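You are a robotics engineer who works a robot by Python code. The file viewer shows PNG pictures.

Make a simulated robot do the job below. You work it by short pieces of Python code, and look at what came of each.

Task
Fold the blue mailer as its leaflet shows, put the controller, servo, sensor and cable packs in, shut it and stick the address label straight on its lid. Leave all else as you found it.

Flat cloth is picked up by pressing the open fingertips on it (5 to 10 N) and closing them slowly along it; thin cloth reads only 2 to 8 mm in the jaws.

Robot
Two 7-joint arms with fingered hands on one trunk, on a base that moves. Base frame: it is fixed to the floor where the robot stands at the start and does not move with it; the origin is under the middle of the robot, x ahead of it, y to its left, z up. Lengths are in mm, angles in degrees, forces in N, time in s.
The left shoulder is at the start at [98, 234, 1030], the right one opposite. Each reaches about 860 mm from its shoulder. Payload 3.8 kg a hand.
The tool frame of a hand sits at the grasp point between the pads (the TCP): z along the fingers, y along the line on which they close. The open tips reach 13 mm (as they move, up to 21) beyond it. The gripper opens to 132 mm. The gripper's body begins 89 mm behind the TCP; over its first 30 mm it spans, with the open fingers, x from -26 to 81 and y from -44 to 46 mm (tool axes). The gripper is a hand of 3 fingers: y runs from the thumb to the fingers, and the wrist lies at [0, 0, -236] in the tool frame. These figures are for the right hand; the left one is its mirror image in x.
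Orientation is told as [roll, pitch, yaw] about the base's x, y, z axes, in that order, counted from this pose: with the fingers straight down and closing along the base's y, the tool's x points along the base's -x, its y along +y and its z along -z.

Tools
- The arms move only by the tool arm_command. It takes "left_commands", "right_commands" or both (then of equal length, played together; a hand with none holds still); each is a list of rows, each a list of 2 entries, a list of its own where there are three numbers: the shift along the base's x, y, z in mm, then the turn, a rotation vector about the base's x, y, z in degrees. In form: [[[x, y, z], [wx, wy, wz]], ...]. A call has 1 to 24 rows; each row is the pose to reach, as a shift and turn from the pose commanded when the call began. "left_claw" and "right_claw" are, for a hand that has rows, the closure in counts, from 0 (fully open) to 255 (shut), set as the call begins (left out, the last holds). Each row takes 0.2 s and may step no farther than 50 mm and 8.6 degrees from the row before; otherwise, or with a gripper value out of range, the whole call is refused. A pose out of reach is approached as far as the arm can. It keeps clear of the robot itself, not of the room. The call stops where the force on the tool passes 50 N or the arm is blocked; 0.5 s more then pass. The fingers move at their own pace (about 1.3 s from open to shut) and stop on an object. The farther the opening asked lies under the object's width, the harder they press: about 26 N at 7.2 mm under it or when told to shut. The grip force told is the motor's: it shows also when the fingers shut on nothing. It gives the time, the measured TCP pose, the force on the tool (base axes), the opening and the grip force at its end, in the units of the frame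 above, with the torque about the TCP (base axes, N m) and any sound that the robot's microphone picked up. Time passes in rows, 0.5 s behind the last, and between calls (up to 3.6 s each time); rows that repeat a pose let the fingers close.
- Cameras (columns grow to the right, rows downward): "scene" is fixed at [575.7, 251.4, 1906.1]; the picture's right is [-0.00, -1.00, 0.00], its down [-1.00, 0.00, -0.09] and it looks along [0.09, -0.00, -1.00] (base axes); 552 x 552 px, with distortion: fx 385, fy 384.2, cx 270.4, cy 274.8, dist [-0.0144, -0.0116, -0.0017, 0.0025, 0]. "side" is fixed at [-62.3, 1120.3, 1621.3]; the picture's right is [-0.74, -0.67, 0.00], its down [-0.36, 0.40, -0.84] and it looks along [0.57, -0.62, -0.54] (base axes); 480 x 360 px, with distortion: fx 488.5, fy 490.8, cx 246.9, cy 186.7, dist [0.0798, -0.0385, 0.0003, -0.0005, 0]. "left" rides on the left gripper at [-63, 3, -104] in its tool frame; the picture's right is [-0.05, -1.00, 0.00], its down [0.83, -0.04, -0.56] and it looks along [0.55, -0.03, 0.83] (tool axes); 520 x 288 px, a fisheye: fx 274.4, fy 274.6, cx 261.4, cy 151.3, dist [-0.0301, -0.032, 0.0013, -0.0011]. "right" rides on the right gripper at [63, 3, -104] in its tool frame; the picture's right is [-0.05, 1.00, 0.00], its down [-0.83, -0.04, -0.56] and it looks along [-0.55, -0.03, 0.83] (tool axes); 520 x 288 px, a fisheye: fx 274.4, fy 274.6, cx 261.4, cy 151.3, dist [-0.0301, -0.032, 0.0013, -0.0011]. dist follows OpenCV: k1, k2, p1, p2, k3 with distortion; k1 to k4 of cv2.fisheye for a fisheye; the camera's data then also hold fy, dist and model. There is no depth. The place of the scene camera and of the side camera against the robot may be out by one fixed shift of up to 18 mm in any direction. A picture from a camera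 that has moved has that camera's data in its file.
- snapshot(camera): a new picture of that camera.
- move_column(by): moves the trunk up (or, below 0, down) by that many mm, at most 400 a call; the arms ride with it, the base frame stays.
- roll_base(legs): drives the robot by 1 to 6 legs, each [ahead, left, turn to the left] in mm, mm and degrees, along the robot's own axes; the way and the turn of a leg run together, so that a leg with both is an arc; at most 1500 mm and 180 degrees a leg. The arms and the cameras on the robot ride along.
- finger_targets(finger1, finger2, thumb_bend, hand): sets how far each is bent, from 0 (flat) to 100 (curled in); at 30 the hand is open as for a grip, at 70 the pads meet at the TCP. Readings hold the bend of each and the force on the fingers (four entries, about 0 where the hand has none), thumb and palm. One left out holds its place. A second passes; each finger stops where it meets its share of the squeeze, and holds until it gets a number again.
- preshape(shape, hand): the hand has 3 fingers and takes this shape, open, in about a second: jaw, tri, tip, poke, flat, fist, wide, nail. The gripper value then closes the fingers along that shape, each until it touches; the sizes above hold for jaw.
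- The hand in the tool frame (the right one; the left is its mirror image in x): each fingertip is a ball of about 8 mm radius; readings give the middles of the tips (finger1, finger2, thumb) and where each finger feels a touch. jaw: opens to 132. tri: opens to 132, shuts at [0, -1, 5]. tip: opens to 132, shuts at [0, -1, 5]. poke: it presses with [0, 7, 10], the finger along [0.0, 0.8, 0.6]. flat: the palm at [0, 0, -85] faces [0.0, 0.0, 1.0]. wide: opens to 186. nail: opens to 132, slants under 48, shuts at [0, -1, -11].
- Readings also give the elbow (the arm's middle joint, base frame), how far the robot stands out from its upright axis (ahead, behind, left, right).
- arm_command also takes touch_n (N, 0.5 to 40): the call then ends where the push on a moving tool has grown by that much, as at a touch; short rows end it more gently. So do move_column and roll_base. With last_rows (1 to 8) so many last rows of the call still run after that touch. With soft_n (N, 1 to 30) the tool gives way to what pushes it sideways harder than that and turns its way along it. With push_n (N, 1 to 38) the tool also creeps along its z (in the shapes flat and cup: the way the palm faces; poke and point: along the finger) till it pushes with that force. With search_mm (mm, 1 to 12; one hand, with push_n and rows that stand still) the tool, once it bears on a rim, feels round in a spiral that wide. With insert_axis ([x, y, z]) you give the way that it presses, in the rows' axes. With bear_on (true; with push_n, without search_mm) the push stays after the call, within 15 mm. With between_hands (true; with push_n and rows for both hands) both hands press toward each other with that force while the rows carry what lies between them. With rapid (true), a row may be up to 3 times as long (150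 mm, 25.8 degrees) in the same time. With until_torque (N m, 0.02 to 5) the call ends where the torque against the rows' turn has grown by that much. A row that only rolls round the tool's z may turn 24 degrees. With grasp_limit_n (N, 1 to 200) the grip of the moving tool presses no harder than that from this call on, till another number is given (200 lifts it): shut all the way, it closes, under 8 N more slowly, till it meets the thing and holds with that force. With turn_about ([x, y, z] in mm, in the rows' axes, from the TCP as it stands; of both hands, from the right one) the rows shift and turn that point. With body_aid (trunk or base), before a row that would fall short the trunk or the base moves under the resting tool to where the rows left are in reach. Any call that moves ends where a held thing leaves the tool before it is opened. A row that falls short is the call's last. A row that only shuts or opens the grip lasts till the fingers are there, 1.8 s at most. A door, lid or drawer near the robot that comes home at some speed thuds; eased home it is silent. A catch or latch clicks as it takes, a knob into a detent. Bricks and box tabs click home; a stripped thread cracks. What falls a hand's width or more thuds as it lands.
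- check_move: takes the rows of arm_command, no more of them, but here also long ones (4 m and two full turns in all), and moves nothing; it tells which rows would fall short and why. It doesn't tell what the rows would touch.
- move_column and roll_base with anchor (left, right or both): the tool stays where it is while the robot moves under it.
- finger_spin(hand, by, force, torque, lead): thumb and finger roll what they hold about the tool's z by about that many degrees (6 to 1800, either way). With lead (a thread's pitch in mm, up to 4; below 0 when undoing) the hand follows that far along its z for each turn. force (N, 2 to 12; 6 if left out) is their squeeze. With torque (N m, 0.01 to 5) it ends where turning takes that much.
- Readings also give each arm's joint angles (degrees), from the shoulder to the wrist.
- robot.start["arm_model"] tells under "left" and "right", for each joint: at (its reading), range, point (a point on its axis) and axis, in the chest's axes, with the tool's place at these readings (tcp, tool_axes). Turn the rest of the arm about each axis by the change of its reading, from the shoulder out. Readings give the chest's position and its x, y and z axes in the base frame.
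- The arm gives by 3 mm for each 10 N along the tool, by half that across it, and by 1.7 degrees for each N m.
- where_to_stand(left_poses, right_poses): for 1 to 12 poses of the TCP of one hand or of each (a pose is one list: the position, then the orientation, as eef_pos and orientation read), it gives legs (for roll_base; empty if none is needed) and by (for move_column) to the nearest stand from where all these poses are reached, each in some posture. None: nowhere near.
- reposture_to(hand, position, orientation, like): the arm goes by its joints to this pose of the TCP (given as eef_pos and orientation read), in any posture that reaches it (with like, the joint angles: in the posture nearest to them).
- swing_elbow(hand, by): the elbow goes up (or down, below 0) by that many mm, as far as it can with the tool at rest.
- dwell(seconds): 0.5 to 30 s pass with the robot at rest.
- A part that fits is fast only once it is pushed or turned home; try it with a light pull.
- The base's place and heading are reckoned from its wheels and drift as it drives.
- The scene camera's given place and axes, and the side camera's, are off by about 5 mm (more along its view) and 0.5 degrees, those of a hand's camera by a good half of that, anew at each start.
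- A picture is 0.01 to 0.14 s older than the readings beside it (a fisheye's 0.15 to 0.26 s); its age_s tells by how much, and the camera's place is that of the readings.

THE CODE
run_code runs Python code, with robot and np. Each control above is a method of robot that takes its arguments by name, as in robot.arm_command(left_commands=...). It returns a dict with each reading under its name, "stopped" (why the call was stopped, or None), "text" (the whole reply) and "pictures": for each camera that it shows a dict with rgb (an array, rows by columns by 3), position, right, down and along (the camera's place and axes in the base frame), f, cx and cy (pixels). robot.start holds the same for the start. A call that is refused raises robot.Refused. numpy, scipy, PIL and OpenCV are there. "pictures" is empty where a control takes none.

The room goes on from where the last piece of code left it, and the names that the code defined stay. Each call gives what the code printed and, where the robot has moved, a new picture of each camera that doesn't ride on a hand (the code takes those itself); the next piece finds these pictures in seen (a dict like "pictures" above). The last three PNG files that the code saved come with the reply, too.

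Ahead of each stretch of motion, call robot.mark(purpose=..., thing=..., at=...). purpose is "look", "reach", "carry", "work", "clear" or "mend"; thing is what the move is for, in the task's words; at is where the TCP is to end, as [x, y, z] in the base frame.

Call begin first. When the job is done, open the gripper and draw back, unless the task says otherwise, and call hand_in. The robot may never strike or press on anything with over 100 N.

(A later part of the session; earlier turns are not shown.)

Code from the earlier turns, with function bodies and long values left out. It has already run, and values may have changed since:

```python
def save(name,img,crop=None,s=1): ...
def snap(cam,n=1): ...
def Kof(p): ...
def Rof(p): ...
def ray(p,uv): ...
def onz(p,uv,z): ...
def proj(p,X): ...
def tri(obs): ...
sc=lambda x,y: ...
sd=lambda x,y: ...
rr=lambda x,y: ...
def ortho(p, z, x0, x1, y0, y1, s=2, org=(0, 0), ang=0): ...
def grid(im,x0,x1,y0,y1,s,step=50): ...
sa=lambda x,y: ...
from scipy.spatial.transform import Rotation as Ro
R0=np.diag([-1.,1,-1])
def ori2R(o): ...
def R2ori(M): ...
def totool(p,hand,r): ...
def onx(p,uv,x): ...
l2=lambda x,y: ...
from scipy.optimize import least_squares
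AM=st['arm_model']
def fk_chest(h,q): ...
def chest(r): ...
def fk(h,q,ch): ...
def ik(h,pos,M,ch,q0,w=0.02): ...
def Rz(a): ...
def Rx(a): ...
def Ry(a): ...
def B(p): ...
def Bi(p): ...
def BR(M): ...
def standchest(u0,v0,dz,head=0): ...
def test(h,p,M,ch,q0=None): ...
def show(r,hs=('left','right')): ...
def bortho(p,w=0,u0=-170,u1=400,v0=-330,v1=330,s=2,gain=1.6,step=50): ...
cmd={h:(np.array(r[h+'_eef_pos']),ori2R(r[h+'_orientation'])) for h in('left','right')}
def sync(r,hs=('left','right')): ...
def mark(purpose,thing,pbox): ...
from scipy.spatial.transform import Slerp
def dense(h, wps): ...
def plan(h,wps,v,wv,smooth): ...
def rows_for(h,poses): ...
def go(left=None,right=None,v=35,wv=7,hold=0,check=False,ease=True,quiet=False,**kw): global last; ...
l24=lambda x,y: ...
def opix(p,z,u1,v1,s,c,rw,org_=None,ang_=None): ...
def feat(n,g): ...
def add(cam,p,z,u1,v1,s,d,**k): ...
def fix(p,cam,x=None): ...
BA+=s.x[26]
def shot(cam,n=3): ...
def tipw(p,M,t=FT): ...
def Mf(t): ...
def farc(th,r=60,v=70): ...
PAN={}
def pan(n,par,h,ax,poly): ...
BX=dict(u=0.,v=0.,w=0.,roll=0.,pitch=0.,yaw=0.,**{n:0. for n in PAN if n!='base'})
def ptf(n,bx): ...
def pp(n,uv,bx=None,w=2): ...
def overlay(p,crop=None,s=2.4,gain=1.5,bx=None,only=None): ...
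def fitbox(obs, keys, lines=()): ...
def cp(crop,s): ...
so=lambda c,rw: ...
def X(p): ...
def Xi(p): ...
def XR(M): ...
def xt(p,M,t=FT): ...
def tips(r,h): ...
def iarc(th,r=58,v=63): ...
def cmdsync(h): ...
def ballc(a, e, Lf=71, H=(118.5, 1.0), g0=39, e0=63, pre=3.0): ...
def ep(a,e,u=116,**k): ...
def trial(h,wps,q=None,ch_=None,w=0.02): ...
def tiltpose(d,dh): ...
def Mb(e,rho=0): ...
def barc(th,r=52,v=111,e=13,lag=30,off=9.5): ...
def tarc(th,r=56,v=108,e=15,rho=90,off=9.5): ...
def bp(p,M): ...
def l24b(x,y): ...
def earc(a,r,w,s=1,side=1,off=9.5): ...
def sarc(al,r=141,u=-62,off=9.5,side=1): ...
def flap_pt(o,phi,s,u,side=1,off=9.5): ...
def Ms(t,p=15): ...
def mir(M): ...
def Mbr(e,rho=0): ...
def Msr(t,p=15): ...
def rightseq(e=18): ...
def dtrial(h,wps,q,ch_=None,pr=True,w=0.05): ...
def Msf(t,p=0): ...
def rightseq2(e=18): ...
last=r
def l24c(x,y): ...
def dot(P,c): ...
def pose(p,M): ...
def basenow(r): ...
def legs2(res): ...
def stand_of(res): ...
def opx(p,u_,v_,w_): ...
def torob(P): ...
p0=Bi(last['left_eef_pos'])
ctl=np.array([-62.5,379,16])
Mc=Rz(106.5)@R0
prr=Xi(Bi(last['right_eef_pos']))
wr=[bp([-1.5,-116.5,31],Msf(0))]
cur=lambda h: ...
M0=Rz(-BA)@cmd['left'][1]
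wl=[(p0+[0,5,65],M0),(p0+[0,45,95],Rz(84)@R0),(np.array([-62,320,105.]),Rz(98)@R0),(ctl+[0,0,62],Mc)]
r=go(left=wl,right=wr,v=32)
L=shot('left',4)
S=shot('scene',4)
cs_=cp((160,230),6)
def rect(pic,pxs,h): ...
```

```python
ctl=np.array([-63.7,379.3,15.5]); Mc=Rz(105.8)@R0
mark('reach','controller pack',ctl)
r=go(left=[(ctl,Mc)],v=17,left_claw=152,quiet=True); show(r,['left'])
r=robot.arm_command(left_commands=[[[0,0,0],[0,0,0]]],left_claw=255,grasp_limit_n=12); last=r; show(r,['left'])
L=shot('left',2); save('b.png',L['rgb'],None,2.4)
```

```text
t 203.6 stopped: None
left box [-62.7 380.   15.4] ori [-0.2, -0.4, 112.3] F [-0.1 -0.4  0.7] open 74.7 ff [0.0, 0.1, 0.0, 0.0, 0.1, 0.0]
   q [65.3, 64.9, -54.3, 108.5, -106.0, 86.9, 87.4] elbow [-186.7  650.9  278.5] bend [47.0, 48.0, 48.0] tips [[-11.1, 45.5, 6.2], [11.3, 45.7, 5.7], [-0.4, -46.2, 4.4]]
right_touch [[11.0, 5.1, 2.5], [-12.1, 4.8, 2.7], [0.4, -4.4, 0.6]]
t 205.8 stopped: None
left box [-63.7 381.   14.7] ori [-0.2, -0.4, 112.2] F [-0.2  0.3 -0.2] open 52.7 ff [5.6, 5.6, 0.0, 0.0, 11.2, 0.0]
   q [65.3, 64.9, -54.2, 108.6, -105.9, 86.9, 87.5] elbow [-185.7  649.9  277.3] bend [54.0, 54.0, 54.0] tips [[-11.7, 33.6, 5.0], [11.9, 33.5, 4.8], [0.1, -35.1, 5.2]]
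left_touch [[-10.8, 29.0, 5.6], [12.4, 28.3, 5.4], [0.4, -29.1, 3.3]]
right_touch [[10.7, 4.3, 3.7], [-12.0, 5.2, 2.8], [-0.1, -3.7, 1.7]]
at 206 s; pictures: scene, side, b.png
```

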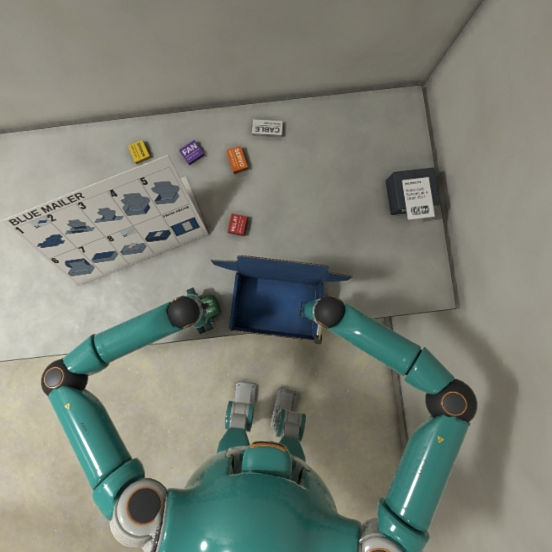

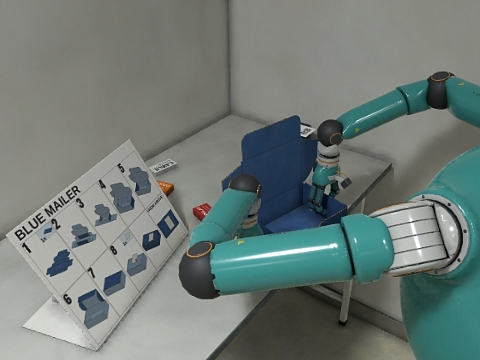

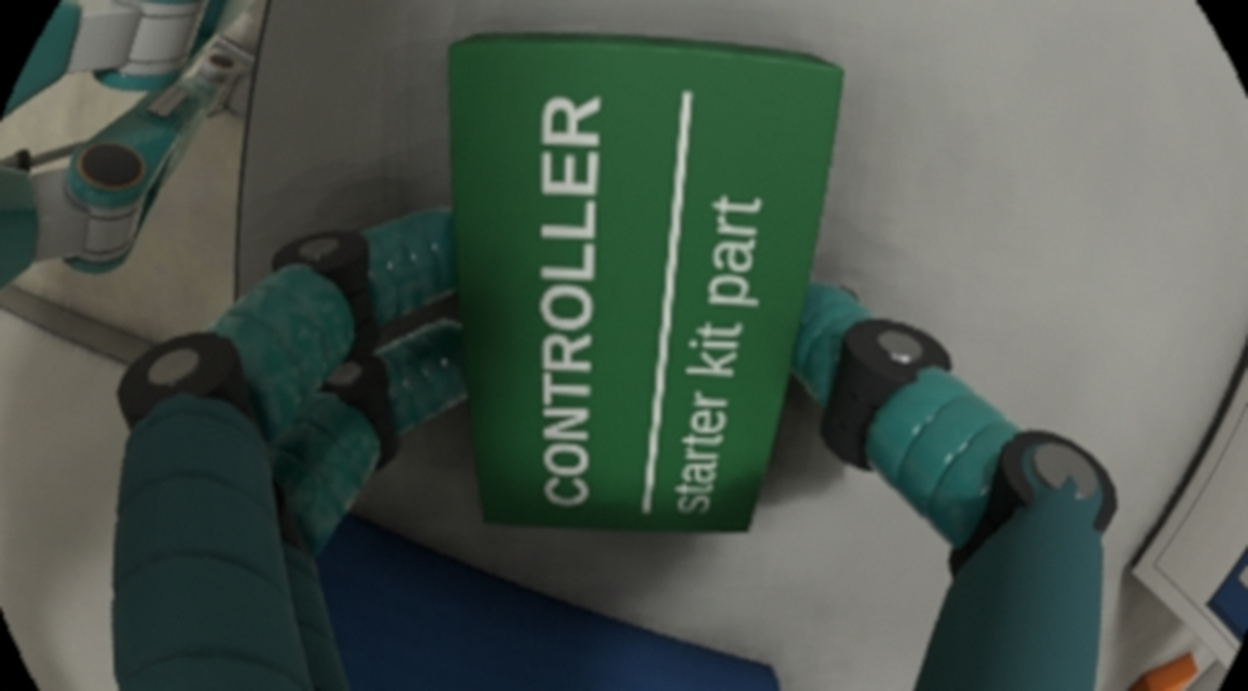

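```python
Mp=Rz(90)@R0
wl=[(ctl+[0,-4,70],Mc),(ctl+[0,-45,100],Rz(100)@R0),bp([2,85,116],Rz(95)@R0),bp([0,42,92],Mp),bp([0,38,45],Mp),bp([0,38,20],Mp)]
mark('carry','controller pack',wl[-1][0])
r=go(left=wl,v=28); 
L=shot('left',2); a=overlay(L,gain=1.8,only=['base'])
ok=not r['stopped'] and abs(r['left_wrist_force'][2])<8 and r['left_opening']>45
if ok:
    mark('clear','controller pack',X([0,38,125]))
    r=go(left=[bp([0,38,19.3],Mp)],hold=1,left_claw=167,quiet=True); show(r,['left'])
L=shot('left',2); save('b.png',np.vstack([a,overlay(L,gain=1.8,only=['base'])]))
```

```text
t 208.9 stopped: None
left box [-64.8 197.2  19.5] ori [-0.3, -0.3, 83.0] F [-0.2  0.8 -0.6] open 52.6 ff [5.5, 5.6, 0.0, 0.0, 11.2, 0.0]
   q [82.0, 38.2, -63.4, 90.0, -108.3, 90.7, 68.6] elbow [-135.5  489.6  260.7] bend [54.0, 54.0, 54.0] tips [[-11.7, 33.6, 5.0], [11.9, 33.5, 4.8], [0.1, -35.1, 5.2]]
left_touch [[-11.1, 29.5, 4.4], [11.8, 28.3, 6.2], [0.6, -29.0, 5.0]]
right_touch [[11.8, 5.4, 3.1], [-12.4, 5.3, 3.1], [0.0, -5.5, 1.8]]
t 210.0 stopped: None
left box [-63.9 197.7  20.3] ori [-0.3, -0.3, 83.0] F [ 0.7  0.4 -0.3] open 63.2 ff [0.0, 0.0, 0.0, 0.0, 0.1, 0.0]
   q [82.0, 38.2, -63.4, 89.7, -108.3, 90.6, 68.4] elbow [-135.5  489.6  260.7] bend [51.0, 51.0, 51.0] tips [[-12.2, 39.5, 5.6], [12.1, 40.0, 4.8], [-0.1, -41.1, 4.2]]
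right_touch [[10.7, 4.7, 2.7], [-11.8, 4.6, 3.5], [0.3, -4.3, 2.6]]
at 210 s; pictures: scene, side, b.png
```

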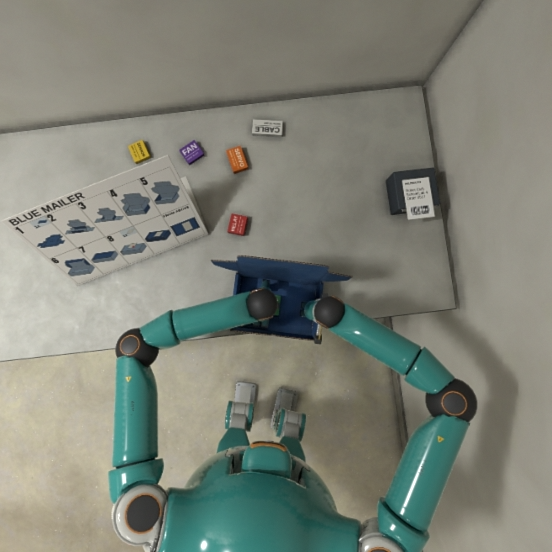

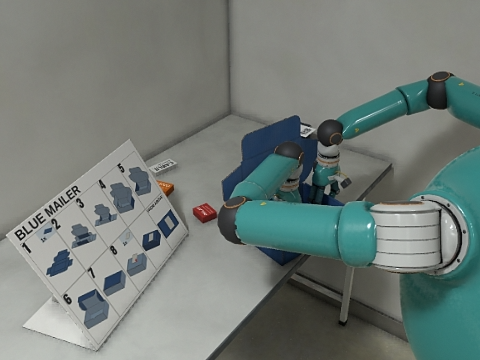

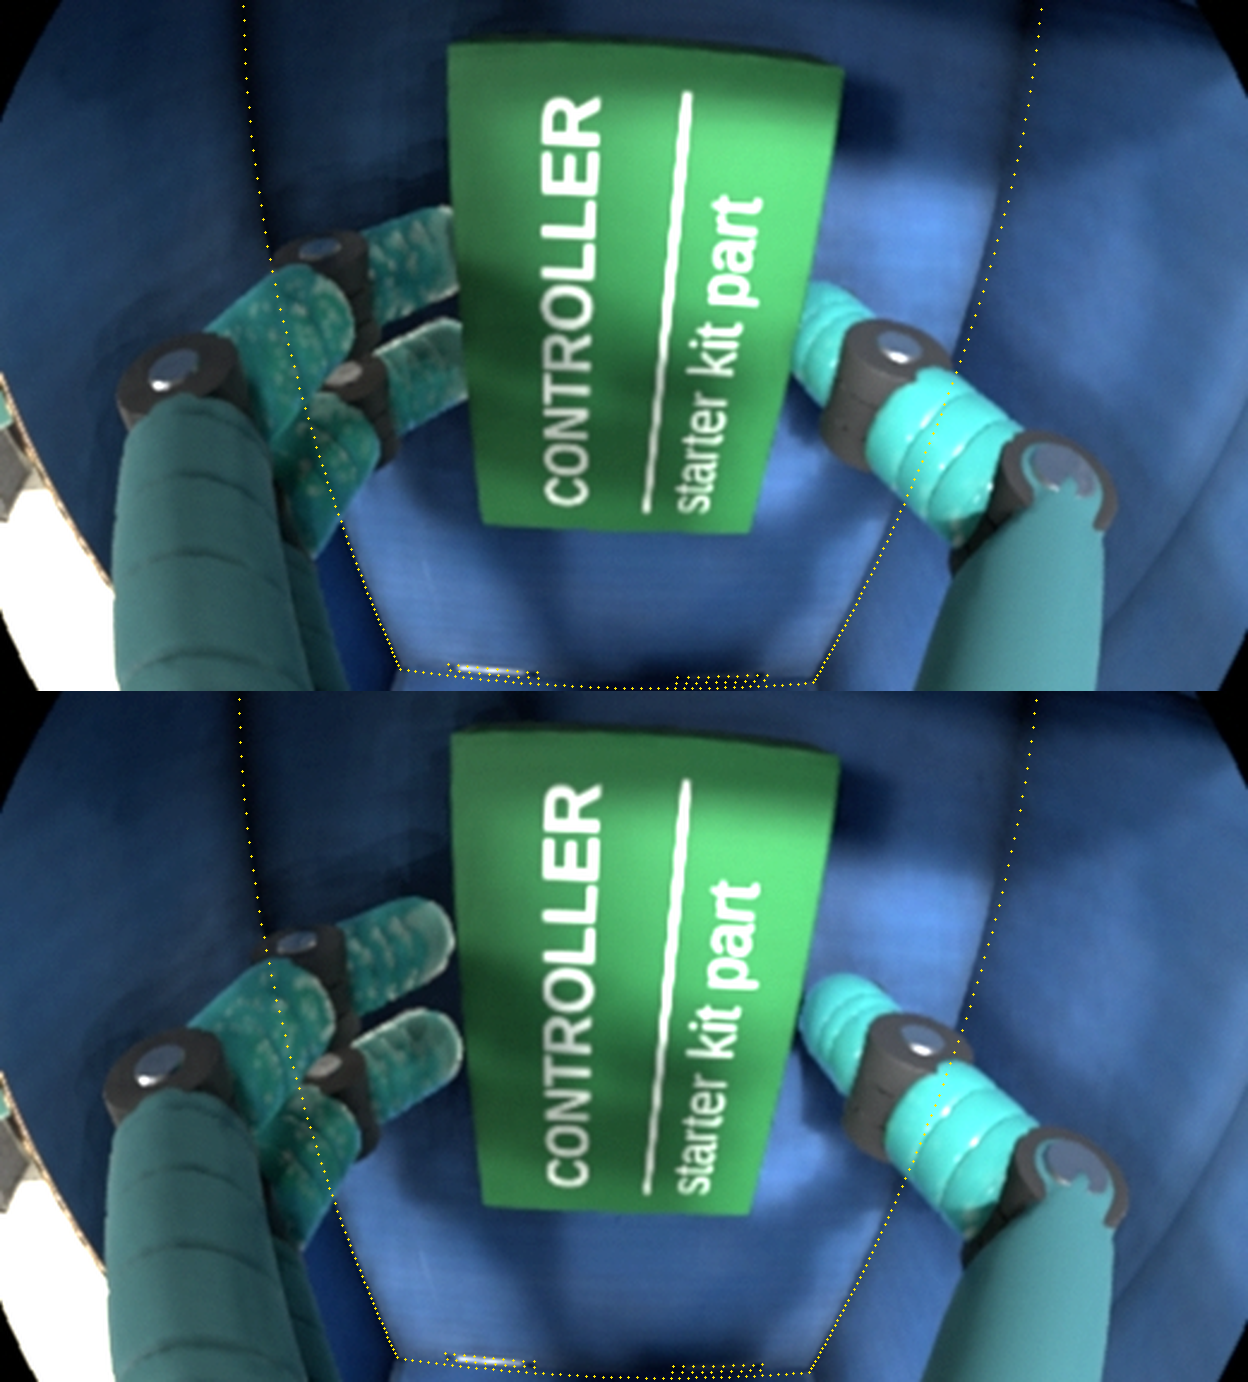

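```python
def chest_at(u,v,hd,r=None):
    r=r or last; c,C=chest(r); x,y,h=r['robot x, y, heading']; cl=Rz(-h)@(c-[x,y,0]); Cl=Rz(-h)@C
    o=B([u,v,0]); o[2]=0; Z=Rz(hd+BA); return o+Z@cl,Z@Cl
LF=np.array([[160,341,0],[302,379,269],[197,784,269],[54,742,0.]])
def rectpts(Q,n=16):
    a=np.linspace(0,1,n)[:,None,None]; b=np.linspace(0,1,n)[None,:,None]
    return (Q[0]*(1-a)*(1-b)+Q[1]*a*(1-b)+Q[2]*a*b+Q[3]*(1-a)*b).reshape(-1,3)
LFP=rectpts(LF,30)
def lidpts(bx=None):
    o=[]
    for n in('lid','tuck','lfL','lfR'):
        Pn=PAN[n][3]
        for a,b in zip(Pn,np.roll(Pn,-1,0)): o.append(pp(n,np.linspace(a,b,8),bx))
    return np.vstack(o)
def segd(a,b,P):
    d=b-a; t=np.clip((P-a)@d/(d@d),0,1); return np.linalg.norm(P-a-t[:,None]*d,axis=1).min()
def armclear(h,q,ch_,P):
    p,M,pts=fk(h,q,ch_); Q=Bi(pts); tcp=Bi(p); z=Rz(-BA)@M[:,2]
    return min(segd(Q[1],Q[3],P)-60,segd(Q[3],Q[4],P)-52,segd(Q[4],Q[5],P)-45,segd(Q[5],tcp-z*90,P)-47)
def ptrial(h,wps,q,ch_,obs,w=0.05,pr=True):
    q=np.array(q,float); prev=None; worst={k:1e9 for k in obs}
    for p,M in wps:
        p=np.array(p,float)
        n=1 if prev is None else max(1,int(max(np.linalg.norm(p-prev[0])/30,np.degrees(Ro.from_matrix(M@prev[1].T).magnitude())/8)))
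        cl={k:1e9 for k in obs}; em=0
        for k in range(1,n+1):
            if prev is None: pk,Mk_=p,M
            else: pk=prev[0]+(p-prev[0])*k/n; Mk_=Slerp([0,1],Ro.from_matrix([prev[1],M]))(k/n).as_matrix()
            q,e=ik(h,B(pk),BR(Mk_),ch_,q,w); em=max(em,e)
            for o in obs: cl[o]=min(cl[o],armclear(h,q,ch_,obs[o]))
        pts=fk(h,q,ch_)[2]; prev=(p,M)
        if pr: print(np.round(p),q.round(),round(em,1),'wr',Bi(pts[5]).round(),'el',Bi(pts[3]).round(),{k:round(v) for k,v in cl.items()})
    return q
def ik_elbow(h,p,M,ch_,q0,wz):
    rg=np.array(AM[h]['range']); q0=np.clip(np.array(q0,float),rg[:,0]+1,rg[:,1]-1)
    def f(q):
        P_,N,pts=fk(h,q,ch_); return np.r_[P_-B(p),Ro.from_matrix(N@BR(M).T).as_rotvec()*200,.1*(Bi(pts[3])[2]-wz),.005*(q-q0)]
    return least_squares(f,q0,bounds=(rg[:,0],rg[:,1])).x
def Mt(yaw,t=0): return Rz(yaw)@Ry(-t)@R0     # left hand, tilted t about the closing line, camera on top
BXnow=dict(BX); b0,h0=basenow(last); rel=Rz(-h0)@(np.array([BX['u']-b0[0],BX['v']-b0[1],0])); print(rel)
for (uB,vB,hB) in((-315,330,-48),(-315,280,-48)):
    c_=np.array([uB,vB,0])+Rz(hB)@rel; BX.update(u=c_[0],v=c_[1],yaw=BXnow['yaw']+hB-h0); chA=chest_at(uB,vB,hB)
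    print('stand',uB,vB,hB,'box',c_,BX['yaw'],'shoulder',Bi(fk('left',last['left_joint angles'],chA)[2][1]))
    obs={'leaf':LFP,'lid':lidpts()}
    s0=bp([0,60,130],Rz(70)@R0); q=ik_elbow('left',*s0,chA,last['left_joint angles'],430)
    over=[(np.array([170,230,135.]),Mt(25,0))]
    path=[s0]+over+[(np.array([377,230,80.]),Mt(14)),(np.array([377,230,15.]),Mt(14)),(np.array([377,230,100.]),Mt(14))]+over+[bp([0,-50,120],Mp),bp([0,-50,20],Mp),bp([0,-50,120],Mp)]+over
    path+=[(np.array([400,300,110.]),Mt(20)),(np.array([435,522,80.]),Mt(20.7)),(np.array([435,522,15.]),Mt(20.7)),(np.array([435,500,90.]),Mt(20.7)),(np.array([400,300,110.]),Mt(20))]+over+[bp([0,-50,120],Mp)]+over
    path+=[(np.array([420,170,90.]),Mt(-80,20)),(np.array([465,129,15.]),Mt(-98,25)),(np.array([420,170,90.]),Mt(-80,20)),(np.array([170,230,135.]),Mt(-110,20)),bp([0,38,120],Mt(-90,25)),bp([0,38,40],Mt(-90,25))]
    ptrial('left',path,q,chA,obs)
BX.update(BXnow)
```

```text
[505.9  41.7   0. ]
stand -315 330 -48 box [ 54.5 -18.    0. ] -45.23390094449708 shoulder [-94.7 444.3 362. ]
[ 97.  24. 130.] [112.  51. -90.  96. -80.  77.  49.] 0.0 wr [ 97.  24. 366.] el [191. 301. 430.] {'leaf': 151, 'lid': 49}
[170. 230. 135.] [108.  90. -93. 125. -83.  74.  39.] 0.0 wr [170. 230. 371.] el [209. 516. 450.] {'leaf': 119, 'lid': 62}
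[377. 230.  80.] [ 97.  80. -94.  78. -76.  71. -12.] 0.0 wr [377. 230. 316.] el [225. 471. 408.] {'leaf': 55, 'lid': 144}
[377. 230.  15.] [ 91.  76. -96.  74. -76.  63. -13.] 0.0 wr [377. 230. 251.] el [229. 457. 378.] {'leaf': 14, 'lid': 184}
[377. 230. 100.] [ 99.  81. -94.  78. -75.  73. -12.] 0.0 wr [377. 230. 336.] el [224. 474. 416.] {'leaf': 40, 'lid': 184}
[170. 230. 135.] [107.  90. -92. 125. -83.  74.  39.] 0.0 wr [170. 230. 371.] el [210. 516. 449.] {'leaf': 71, 'lid': 144}
[ 19. -53. 120.] [114.  33. -90.  82. -79.  77.  73.] 0.0 wr [ 19. -53. 356.] el [134. 217. 416.] {'leaf': 124, 'lid': 48}
[ 19. -53.  20.] [106.  28. -94.  78. -85.  69.  73.] 0.0 wr [ 19. -53. 256.] el [127. 206. 359.] {'leaf': 201, 'lid': 44}
[ 19. -53. 120.] [114.  33. -90.  82. -79.  77.  73.] 0.0 wr [ 19. -53. 356.] el [134. 217. 416.] {'leaf': 205, 'lid': 48}
[170. 230. 135.] [107.  90. -93. 125. -83.  74.  39.] 0.0 wr [170. 230. 371.] el [210. 516. 450.] {'leaf': 119, 'lid': 57}
[400. 300. 110.] [ 98.  90. -95.  79. -74.  73. -15.] 0.0 wr [400. 300. 346.] el [214. 520. 426.] {'leaf': 58, 'lid': 159}
[435. 522.  80.] [  85.  106. -101.   72.  -61.   64.  -45.] 0.0 wr [435. 522. 316.] el [175. 609. 435.] {'leaf': 62, 'lid': 286}
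[435. 522.  15.] [  78.  100. -104.   68.  -55.   55.  -48.] 0.0 wr [435. 522. 251.] el [191. 589. 410.] {'leaf': 50, 'lid': 470}
[435. 500.  90.] [ 87. 106. -99.  73. -63.  66. -42.] 0.0 wr [435. 500. 326.] el [177. 604. 436.] {'leaf': 68, 'lid': 450}
[400. 300. 110.] [ 98.  90. -95.  79. -74.  73. -15.] 0.0 wr [400. 300. 346.] el [214. 520. 426.] {'leaf': 63, 'lid': 256}
[170. 230. 135.] [107.  90. -92. 125. -83.  74.  39.] 0.0 wr [170. 230. 371.] el [210. 516. 449.] {'leaf': 58, 'lid': 159}
[ 19. -53. 120.] [114.  33. -90.  82. -79.  78.  73.] 0.0 wr [ 19. -53. 356.] el [134. 217. 415.] {'leaf': 124, 'lid': 48}
[170. 230. 135.] [107.  90. -92. 125. -83.  74.  39.] 0.0 wr [170. 230. 371.] el [210. 516. 449.] {'leaf': 119, 'lid': 57}
[420. 170.  90.] [  90.   80.  -85.   71.  -69.   56. -117.] 0.0 wr [406. 250. 312.] el [227. 476. 388.] {'leaf': 44, 'lid': 131}
[465. 129.  15.] [  84.   49.  -75.   12.  -55.   69. -168.] 3.0 wr [474. 229. 229.] el [203. 336. 294.] {'leaf': -8, 'lid': 194}
[420. 170.  90.] [  89.   80.  -84.   71.  -69.   56. -116.] 0.1 wr [406. 250. 312.] el [227. 477. 387.] {'leaf': -8, 'lid': 187}
[170. 230. 135.] [  91.  104.  -82.  129.  -77.   53. -111.] 0.0 wr [198. 306. 357.] el [182. 591. 445.] {'leaf': 44, 'lid': 151}
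[ 82.   9. 120.] [  98.   61.  -80.  101.  -76.   59. -121.] 0.0 wr [152.  79. 334.] el [220. 366. 382.] {'leaf': 80, 'lid': 48}
[82.  9. 40.] [  91.   57.  -83.   98.  -81.   52. -123.] 0.0 wr [152.  79. 254.] el [217. 358. 341.] {'leaf': 54, 'lid': 45}
stand -315 280 -48 box [ 54.5 -68.    0. ] -45.23390094449708 shoulder [-94.7 394.3 362. ]
[ 97. -26. 130.] [112.  51. -90.  96. -80.  77.  49.] 0.0 wr [ 97. -26. 366.] el [191. 251. 430.] {'leaf': 174, 'lid': 49}
[170. 230. 135.] [107. 100. -94. 131. -83.  73.  35.] 0.0 wr [170. 230. 371.] el [191. 517. 454.] {'leaf': 119, 'lid': 65}
[377. 230.  80.] [ 97.  88. -97.  84. -75.  68. -15.] 0.0 wr [377. 230. 316.] el [217. 461. 419.] {'leaf': 61, 'lid': 194}
[377. 230.  15.] [ 91.  83. -98.  80. -76.  60. -15.] 0.0 wr [377. 230. 251.] el [224. 445. 392.] {'leaf': 22, 'lid': 226}
[377. 230. 100.] [ 99.  89. -96.  84. -75.  71. -15.] 0.0 wr [377. 230. 336.] el [215. 465. 425.] {'leaf': 47, 'lid': 226}
[170. 230. 135.] [106. 100. -93. 131. -83.  73.  35.] 0.0 wr [170. 230. 371.] el [191. 517. 453.] {'leaf': 76, 'lid': 194}
[  19. -103.  120.] [114.  33. -89.  82. -79.  78.  73.] 0.0 wr [  19. -103.  356.] el [134. 167. 415.] {'leaf': 130, 'lid': 48}
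[  19. -103.   20.] [106.  28. -94.  78. -86.  70.  73.] 0.0 wr [  19. -103.  256.] el [127. 156. 358.] {'leaf': 232, 'lid': 44}
[  19. -103.  120.] [114.  33. -89.  82. -79.  78.  73.] 0.0 wr [  19. -103.  356.] el [134. 167. 415.] {'leaf': 235, 'lid': 48}
[170. 230. 135.] [106. 100. -94. 131. -83.  73.  35.] 0.0 wr [170. 230. 371.] el [191. 517. 453.] {'leaf': 119, 'lid': 59}
[400. 300. 110.] [ 98.  96. -97.  83. -73.  71. -18.] 0.0 wr [400. 300. 346.] el [201. 505. 434.] {'leaf': 58, 'lid': 208}
[435. 522.  80.] [  85.  109. -106.   68.  -56.   63.  -54.] 0.0 wr [435. 522. 316.] el [166. 570. 439.] {'leaf': 62, 'lid': 331}
[435. 522.  15.] [  78.  102. -110.   65.  -48.   53.  -58.] 0.0 wr [435. 522. 251.] el [185. 549. 413.] {'leaf': 46, 'lid': 489}
[435. 500.  90.] [  86.  109. -103.   70.  -59.   65.  -50.] 0.0 wr [435. 500. 326.] el [167. 568. 440.] {'leaf': 65, 'lid': 490}
[400. 300. 110.] [ 97.  96. -97.  83. -73.  71. -18.] 0.0 wr [400. 300. 346.] el [201. 505. 434.] {'leaf': 63, 'lid': 300}
[170. 230. 135.] [105. 100. -93. 131. -83.  74.  35.] 0.0 wr [170. 230. 371.] el [191. 517. 453.] {'leaf': 58, 'lid': 206}
[  19. -103.  120.] [113.  33. -89.  82. -79.  78.  74.] 0.0 wr [  19. -103.  356.] el [134. 167. 413.] {'leaf': 129, 'lid': 48}
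[170. 230. 135.] [106. 100. -93. 131. -83.  73.  35.] 0.0 wr [170. 230. 371.] el [191. 517. 453.] {'leaf': 119, 'lid': 59}
[420. 170.  90.] [  89.   87.  -88.   77.  -65.   53. -120.] 0.0 wr [406. 250. 312.] el [219. 465. 403.] {'leaf': 51, 'lid': 180}
[465. 129.  15.] [  80.   63.  -78.   33.  -51.   64. -164.] 0.1 wr [479. 228. 229.] el [223. 360. 310.] {'leaf': -5, 'lid': 227}
[420. 170.  90.] [  88.   87.  -86.   77.  -66.   54. -120.] 0.1 wr [406. 250. 312.] el [219. 466. 400.] {'leaf': 4, 'lid': 223}
[170. 230. 135.] [  90.  114.  -84.  132.  -74.   51. -119.] 0.0 wr [198. 306. 357.] el [150. 583. 460.] {'leaf': 49, 'lid': 200}
[ 82. -41. 120.] [  98.   61.  -80.  101.  -75.   58. -121.] 0.0 wr [152.  29. 334.] el [219. 316. 384.] {'leaf': 89, 'lid': 48}
[ 82. -41.  40.] [  92.   57.  -84.   98.  -81.   51. -123.] 0.0 wr [152.  29. 254.] el [217. 307. 343.] {'leaf': 74, 'lid': 45}
at 210 s; pictures: none, as the robot has not moved
```

```python
print(PAN['lfL'][3],PAN['tuck'][3],PAN['lid'][3],PAN['front'][3])
def leg_to(u,v,hd,r=None):
    b,h=basenow(r or last); d=Rz(-h)@[u-b[0],v-b[1],0]; th=np.radians(hd-h)
    k=1 if abs(th)<1e-6 else (th/2)/np.sin(th/2); a=Rz(-(hd-h)/2)@d*k
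    return [round(float(a[0]),1),round(float(a[1]),1),round(float(hd-h),1)]
def along_leg(leg,f,r=None):
    b,h=basenow(r or last); th=np.radians(leg[2]*f); k=1 if abs(th)<1e-6 else np.sin(th/2)/(th/2)
    return np.r_[b,0]+Rz(h+leg[2]*f/2)@np.array([leg[0],leg[1],0])*f*k,h+leg[2]*f
relay=np.array([[212,262,0],[198,218,0],[141,236,0],[156,280,0.]])
STAND=(-305,295,-48); leg=leg_to(*STAND); print(leg,along_leg(leg,1))
for sh in(0,35,60):
    dm=1e9
    for f in np.linspace(0,1,30):
        b,h=along_leg(leg,f); c_=b+Rz(h)@(rel+[0,sh,0]); yw=BXnow['yaw']+h-h0
        l=(relay-c_)@Rz(yw); dm=min(dm,np.hypot(np.maximum(abs(l[:,0])-82,0),np.maximum(abs(l[:,1])-123,0)).min())
    print(sh,'relay gap',dm.round(),c_.round(),yw)
c_=np.array([*STAND[:2],0])+Rz(STAND[2])@(rel+[0,35,0]); BX.update(u=c_[0],v=c_[1],yaw=BXnow['yaw']+STAND[2]-h0); chA=chest_at(*STAND)
obs={'leaf':LFP,'lid':lidpts()}
s0=bp([0,50,125],Rz(80)@R0)
for wz in(430,470):
    q=ik_elbow('left',*s0,chA,last['left_joint angles'],wz)
    over=[(np.array([190,170,125.]),Mt(25,0))]
    Mcab=Rz(-8)@Ry(-8)@Rz(90)@R0
    path=[s0]+over+[(np.array([377,230,70.]),Mt(14)),(np.array([377,230,15.]),Mt(14))]+over+[bp([0,-50,120],Mp),bp([0,-50,20],Mp),bp([0,-50,120],Mp)]+over
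    path+=[(np.array([400,300,100.]),Mt(20)),(np.array([435,522,75.]),Mt(20.7)),(np.array([435,522,15.]),Mt(20.7)),(np.array([435,500,90.]),Mt(20.7)),(np.array([400,300,110.]),Mt(20))]+over+[bp([0,-50,120],Mp)]+over
    path+=[(np.array([455,135,70.]),Mcab),(np.array([465,129,15.]),Mcab)]+over+[bp([0,38,120],Mp),bp([0,38,40],Mp)]
    ptrial('left',path,q,chA,obs)
BX.update(BXnow)
```

```text
[[154.  110. ]
 [159.  126. ]
 [172.  143. ]
 [192.  161. ]
 [217.  175.7]
 [271.5 175.7]
 [295.  110. ]] [[ 302.  104.]
 [ 354.  104.]
 [ 366.   99.]
 [ 371.   86.]
 [ 371.  -86.]
 [ 366.  -99.]
 [ 354. -104.]
 [ 302. -104.]] [[ 152.  110.]
 [ 302.  110.]
 [ 302. -110.]
 [ 152. -110.]] [[ -77.   118. ]
 [-151.6  118. ]
 [-151.6   10. ]
 [-143.     8. ]
 [-143.    -8. ]
 [-151.6  -10. ]
 [-151.6 -118. ]
 [ -77.  -118. ]]
[210.9, 171.1, -31.8] (array([-304.9,  295.1,    0. ]), np.float64(-47.96904977664474))
0 relay gap 60.0 [ 65. -53.   0.] -45.20295072114182
35 relay gap 28.0 [ 91. -29.   0.] -45.20295072114182
60 relay gap 7.0 [109. -13.   0.] -45.20295072114182
[126.   6. 125.] [111.  55. -91.  98. -80.  76.  57.] 0.0 wr [126.   6. 361.] el [209. 285. 430.] {'leaf': 149, 'lid': 48}
[190. 170. 125.] [107.  85. -94. 120. -83.  73.  38.] 0.0 wr [190. 170. 361.] el [226. 455. 445.] {'leaf': 115, 'lid': 62}
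[377. 230.  70.] [ 96.  86. -96.  85. -76.  68. -12.] 0.0 wr [377. 230. 306.] el [230. 467. 413.] {'leaf': 53, 'lid': 116}
[377. 230.  15.] [ 90.  82. -97.  82. -77.  61. -12.] 0.0 wr [377. 230. 251.] el [235. 454. 389.] {'leaf': 20, 'lid': 175}
[190. 170. 125.] [107.  85. -93. 120. -83.  73.  38.] 0.0 wr [190. 170. 361.] el [226. 455. 444.] {'leaf': 30, 'lid': 115}
[ 55. -65. 120.] [113.  39. -91.  87. -79.  76.  72.] 0.0 wr [ 55. -65. 356.] el [164. 206. 420.] {'leaf': 120, 'lid': 48}
[ 55. -65.  20.] [105.  34. -95.  83. -86.  68.  73.] 0.0 wr [ 55. -65. 256.] el [159. 194. 364.] {'leaf': 192, 'lid': 44}
[ 55. -65. 120.] [113.  39. -91.  87. -79.  77.  72.] 0.0 wr [ 55. -65. 356.] el [164. 206. 420.] {'leaf': 195, 'lid': 48}
[190. 170. 125.] [107.  85. -93. 120. -83.  73.  38.] 0.0 wr [190. 170. 361.] el [226. 455. 444.] {'leaf': 115, 'lid': 56}
[400. 300. 100.] [ 97.  95. -97.  85. -74.  70. -15.] 0.0 wr [400. 300. 336.] el [214. 514. 431.] {'leaf': 63, 'lid': 125}
[435. 522.  75.] [  85.  109. -105.   73.  -58.   61.  -50.] 0.0 wr [435. 522. 311.] el [174. 588. 441.] {'leaf': 62, 'lid': 281}
[435. 522.  15.] [  79.  103. -109.   70.  -52.   52.  -53.] 0.0 wr [435. 522. 251.] el [192. 568. 419.] {'leaf': 52, 'lid': 469}
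[435. 500.  90.] [  87.  110. -102.   75.  -62.   64.  -46.] 0.0 wr [435. 500. 326.] el [174. 587. 443.] {'leaf': 69, 'lid': 449}
[400. 300. 110.] [ 97.  96. -95.  85. -74.  72. -15.] 0.0 wr [400. 300. 346.] el [213. 516. 433.] {'leaf': 63, 'lid': 250}
[190. 170. 125.] [106.  85. -92. 120. -83.  73.  38.] 0.0 wr [190. 170. 361.] el [226. 455. 443.] {'leaf': 69, 'lid': 123}
[ 55. -65. 120.] [113.  39. -90.  87. -79.  77.  73.] 0.0 wr [ 55. -65. 356.] el [165. 206. 419.] {'leaf': 119, 'lid': 48}
[190. 170. 125.] [106.  85. -93. 120. -83.  73.  38.] 0.0 wr [190. 170. 361.] el [226. 455. 443.] {'leaf': 114, 'lid': 56}
[455. 135.  70.] [ 97.  66. -94.  55. -78.  68.  49.] 0.0 wr [422. 140. 304.] el [235. 360. 380.] {'leaf': 65, 'lid': 83}
[465. 129.  15.] [ 91.  59. -93.  44. -77.  64.  44.] 0.0 wr [432. 134. 249.] el [229. 333. 341.] {'leaf': 48, 'lid': 142}
[190. 170. 125.] [106.  85. -92. 120. -83.  74.  38.] 0.0 wr [190. 170. 361.] el [227. 456. 441.] {'leaf': 45, 'lid': 80}
[118.  -3. 120.] [111.  53. -90.  97. -81.  76.  68.] 0.0 wr [118.  -3. 356.] el [206. 275. 424.] {'leaf': 118, 'lid': 48}
[118.  -3.  40.] [104.  49. -94.  94. -87.  69.  69.] 0.0 wr [118.  -3. 276.] el [205. 263. 381.] {'leaf': 128, 'lid': 48}
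[126.   6. 125.] [ 121.   54. -105.   98.  -72.   67.   55.] 0.0 wr [126.   6. 361.] el [194. 276. 470.] {'leaf': 190, 'lid': 48}
[190. 170. 125.] [ 121.   84. -111.  120.  -80.   67.   37.] 0.0 wr [190. 170. 361.] el [219. 445. 475.] {'leaf': 138, 'lid': 62}
[377. 230.  70.] [ 107.   85. -112.   85.  -71.   63.  -13.] 0.0 wr [377. 230. 306.] el [228. 455. 435.] {'leaf': 65, 'lid': 116}
[377. 230.  15.] [ 100.   81. -112.   82.  -71.   56.  -14.] 0.0 wr [377. 230. 251.] el [234. 439. 411.] {'leaf': 34, 'lid': 175}
[190. 170. 125.] [ 121.   84. -110.  120.  -80.   67.   37.] 0.0 wr [190. 170. 361.] el [219. 445. 474.] {'leaf': 45, 'lid': 115}
[ 55. -65. 120.] [ 122.   38. -103.   87.  -70.   68.   70.] 0.0 wr [ 55. -65. 356.] el [149. 200. 459.] {'leaf': 146, 'lid': 48}
[ 55. -65.  20.] [ 113.   32. -107.   83.  -77.   60.   71.] 0.0 wr [ 55. -65. 256.] el [146. 181. 400.] {'leaf': 222, 'lid': 44}
[ 55. -65. 120.] [ 122.   38. -103.   87.  -70.   68.   70.] 0.0 wr [ 55. -65. 356.] el [149. 200. 458.] {'leaf': 226, 'lid': 48}
[190. 170. 125.] [ 120.   84. -110.  120.  -80.   67.   37.] 0.0 wr [190. 170. 361.] el [219. 445. 474.] {'leaf': 137, 'lid': 56}
[400. 300. 100.] [ 109.   94. -113.   85.  -70.   66.  -17.] 0.0 wr [400. 300. 336.] el [213. 505. 447.] {'leaf': 68, 'lid': 125}
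[435. 522.  75.] [ 100.  109. -120.   72.  -59.   61.  -50.] 0.0 wr [435. 522. 311.] el [174. 586. 442.] {'leaf': 62, 'lid': 281}
[435. 522.  15.] [  91.  102. -124.   69.  -49.   51.  -55.] 0.0 wr [435. 522. 251.] el [194. 561. 424.] {'leaf': 54, 'lid': 469}
[435. 500.  90.] [ 101.  109. -116.   74.  -62.   64.  -46.] 0.0 wr [435. 500. 326.] el [174. 585. 444.] {'leaf': 70, 'lid': 449}
[400. 300. 110.] [ 109.   95. -111.   85.  -71.   68.  -16.] 0.0 wr [400. 300. 346.] el [212. 509. 448.] {'leaf': 63, 'lid': 250}
[190. 170. 125.] [ 119.   84. -108.  120.  -80.   68.   37.] 0.0 wr [190. 170. 361.] el [220. 447. 470.] {'leaf': 72, 'lid': 123}
[ 55. -65. 120.] [ 121.   38. -101.   87.  -71.   69.   70.] 0.0 wr [ 55. -65. 356.] el [152. 201. 454.] {'leaf': 143, 'lid': 48}
[190. 170. 125.] [ 119.   84. -108.  120.  -81.   68.   37.] 0.0 wr [190. 170. 361.] el [220. 447. 470.] {'leaf': 134, 'lid': 56}
[455. 135.  70.] [ 103.   65. -108.   55.  -69.   63.   48.] 0.0 wr [422. 140. 304.] el [232. 350. 399.] {'leaf': 83, 'lid': 83}
[465. 129.  15.] [  96.   58. -106.   44.  -67.   60.   43.] 0.0 wr [432. 134. 249.] el [228. 324. 356.] {'leaf': 63, 'lid': 142}
[190. 170. 125.] [ 118.   85. -107.  120.  -81.   68.   37.] 0.0 wr [190. 170. 361.] el [221. 448. 468.] {'leaf': 65, 'lid': 80}
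[118.  -3. 120.] [ 119.   52. -103.   97.  -74.   68.   66.] 0.0 wr [118.  -3. 356.] el [194. 267. 459.] {'leaf': 141, 'lid': 48}
[118.  -3.  40.] [ 112.   48. -106.   94.  -80.   61.   68.] 0.0 wr [118.  -3. 276.] el [195. 250. 416.] {'leaf': 163, 'lid': 48}
at 210 s; pictures: none, as the robot has not moved
```

```python
wl=[bp([0,38,70],Mp),bp([-10,55,130],Rz(72)@R0)]
mark('clear','controller pack',wl[-1][0])
r=go(left=wl,v=30,quiet=True); show(r,['left'])
L=shot('left',3); save('b.png',overlay(L,gain=1.6,only=['base']))
mark('reach','servo pack',wl[-1][0])
r=robot.swing_elbow(hand='left',by=float(470-Bi(r['left_elbow'])[2])); last=r; show(r)
S=shot('scene',4); save('a.png',overlay(S,(190,230,410,370),6,1.3))
```

```text
t 211.6 stopped: None
left box [-70.5 217.5 131.7] ori [-0.4, -0.5, 64.8] F [ 0.7  0.  -0.1] open 63.3 ff [0.0, 0.0, 0.0, 0.0, 0.1, 0.1]
   q [90.0, 45.2, -57.8, 98.1, -97.8, 99.8, 54.3] elbow [-121.8  507.7  321.7] bend [51.0, 51.0, 51.0] tips [[-12.2, 39.5, 5.6], [12.1, 40.0, 4.8], [-0.1, -41.1, 4.2]]
right_touch [[11.3, 5.2, 2.7], [-11.6, 4.4, 3.0], [-0.1, -5.6, 1.9]]
t 213.3 stopped: None
left box [-70.  217.6 131.6] ori [-0.3, -0.4, 65.0] F [ 0.  -0.6 -0.6] open 63.3 ff [0.0, 0.0, 0.0, 0.0, 0.0, 0.0]
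   q [120.7, 50.5, -101.5, 98.5, -74.2, 69.3, 52.2] elbow [-133.1  492.9  467.2] bend [51.0, 51.0, 51.0] tips [[-12.2, 39.5, 5.6], [12.1, 40.0, 4.8], [-0.1, -41.1, 4.2]]
right box [-101.2   48.1   30.6] ori [0.0, 0.3, -6.9] F [ 0.4 -0.8  3.4] open 13.2 ff [10.0, 9.0, 0.1, 0.0, 19.3, 0.0]
   q [102.0, 43.5, -91.3, 89.5, -88.4, 71.1, 154.7] elbow [-297.9 -154.4  363.2] bend [70.0, 70.0, 67.0] tips [[12.1, 9.7, 3.5], [-11.6, 10.0, 2.9], [-0.4, -11.1, 1.3]]
right_touch [[10.8, 5.2, 3.2], [-11.5, 5.2, 2.6], [-0.1, -4.6, 2.0]]
at 213 s; pictures: scene, side, b.png, a.png
```

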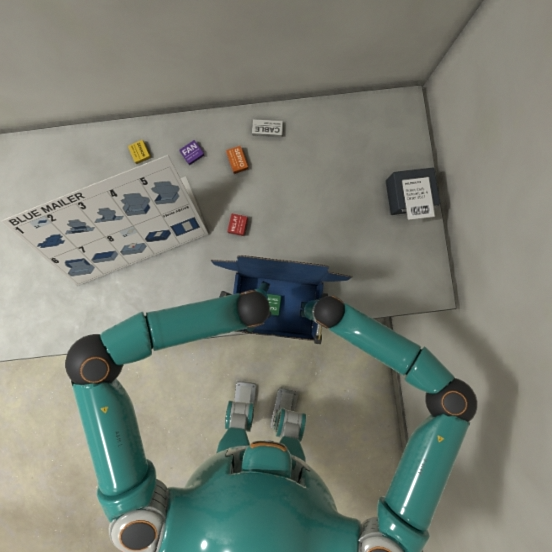

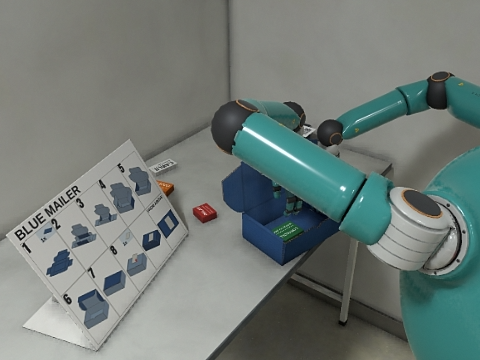

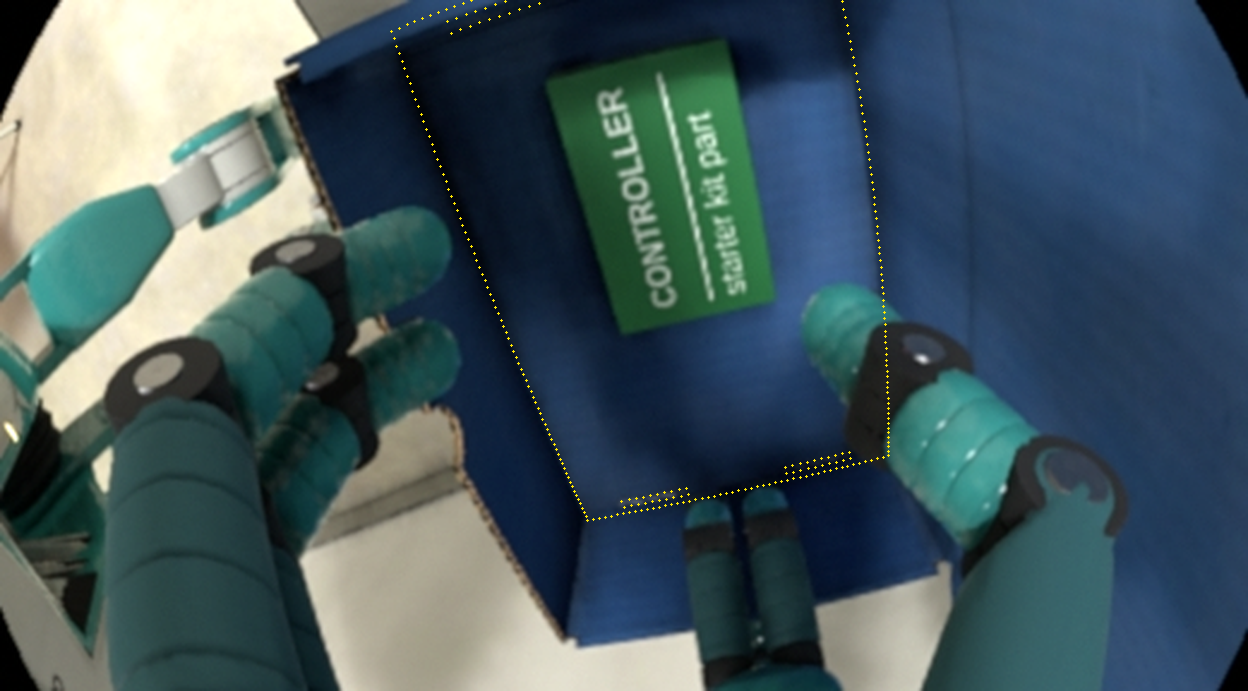

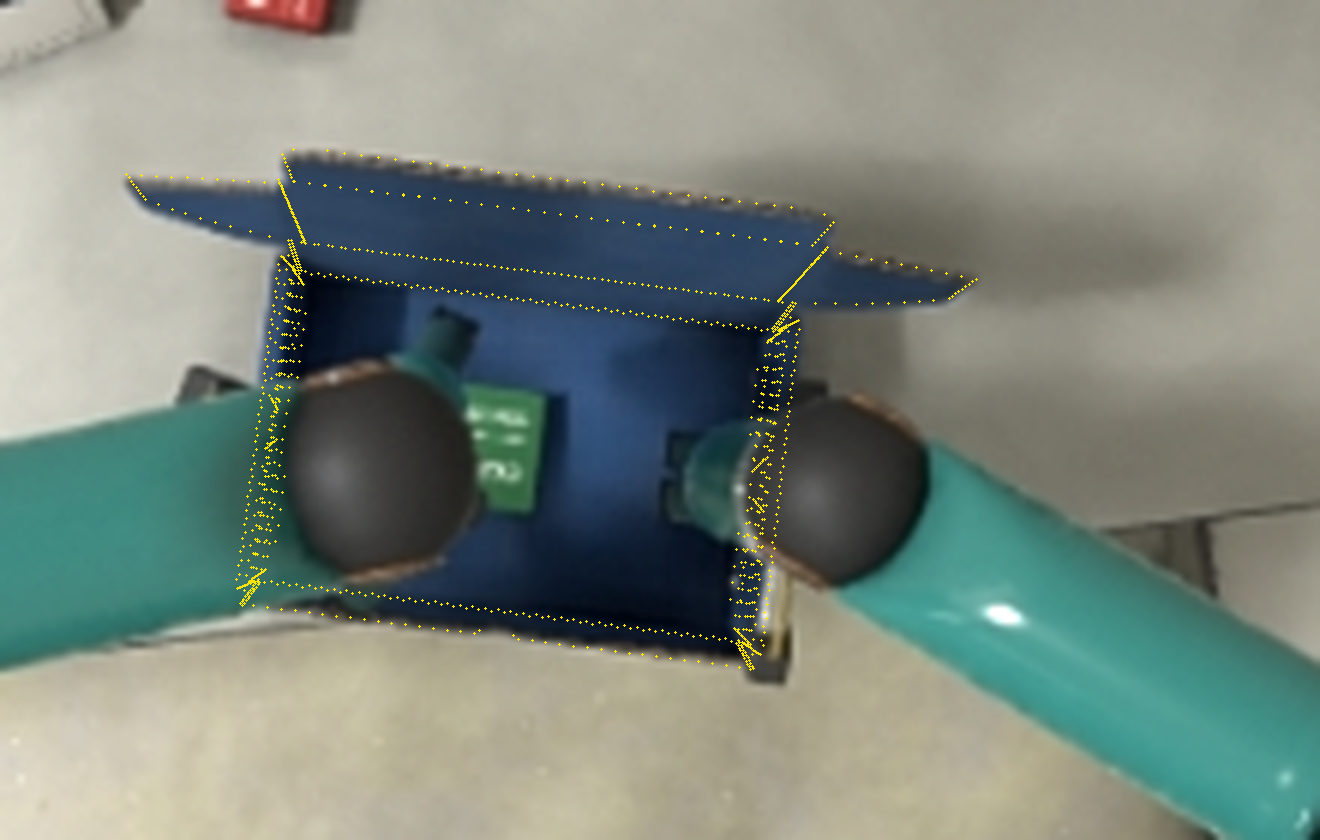

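```python
L=shot('left',6); save('b.png',np.clip(L['rgb']*1.5,0,255).astype(np.uint8),(0,0,130,288),4.5)
D=shot('side',6); save('a.png',np.clip(D['rgb']*1.5,0,255).astype(np.uint8),(330,130,480,360),5)
bp_,hd=basenow(last); o=torob(L['position']); print('cam',o)
for px in((88,650),(103,500),(45,410),(5,490),(100,690),(160,188),(180,150),(30,265)):
    d=ray(L,l24(*px))[0]@Rz(BA)@Rz(hd); print(px,[ (o+d*(y-o[1])/d[1]).round() for y in(0,)], 'at z780',(o+d*(780-o[2])/d[2]).round(),'at z700',(o+d*(700-o[2])/d[2]).round())
```

```text
cam [ 506.   152.  1009.8]
(88, 650) [array([225.,   0., 928.])] at z780 [-286. -276.  780.] at z700 [-561. -426.  700.]
(103, 500) [array([153.,   0., 819.])] at z780 [ 80. -31. 780.] at z700 [-69. -95. 700.]
(45, 410) [array([-139.,    0.,  664.])] at z780 [ 77.  51. 780.] at z700 [-72.  16. 700.]
(5, 490) [array([-80.,   0., 796.])] at z780 [-124.  -11.  780.] at z700 [-344.  -68.  700.]
(100, 690) [array([250.,   0., 948.])] at z780 [-439. -409.  780.] at z700 [-768. -605.  700.]
(160, 188) [array([-1999.,     0., -1670.])] at z780 [291. 139. 780.] at z700 [216. 134. 700.]
(180, 150) [array([-17238.,      0., -19941.])] at z780 [311. 150. 780.] at z700 [244. 150. 700.]
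(30, 265) [array([-5807.,     0., -3081.])] at z780 [151. 143. 780.] at z700 [ 28. 141. 700.]
at 213 s; pictures: b.png, a.png
```

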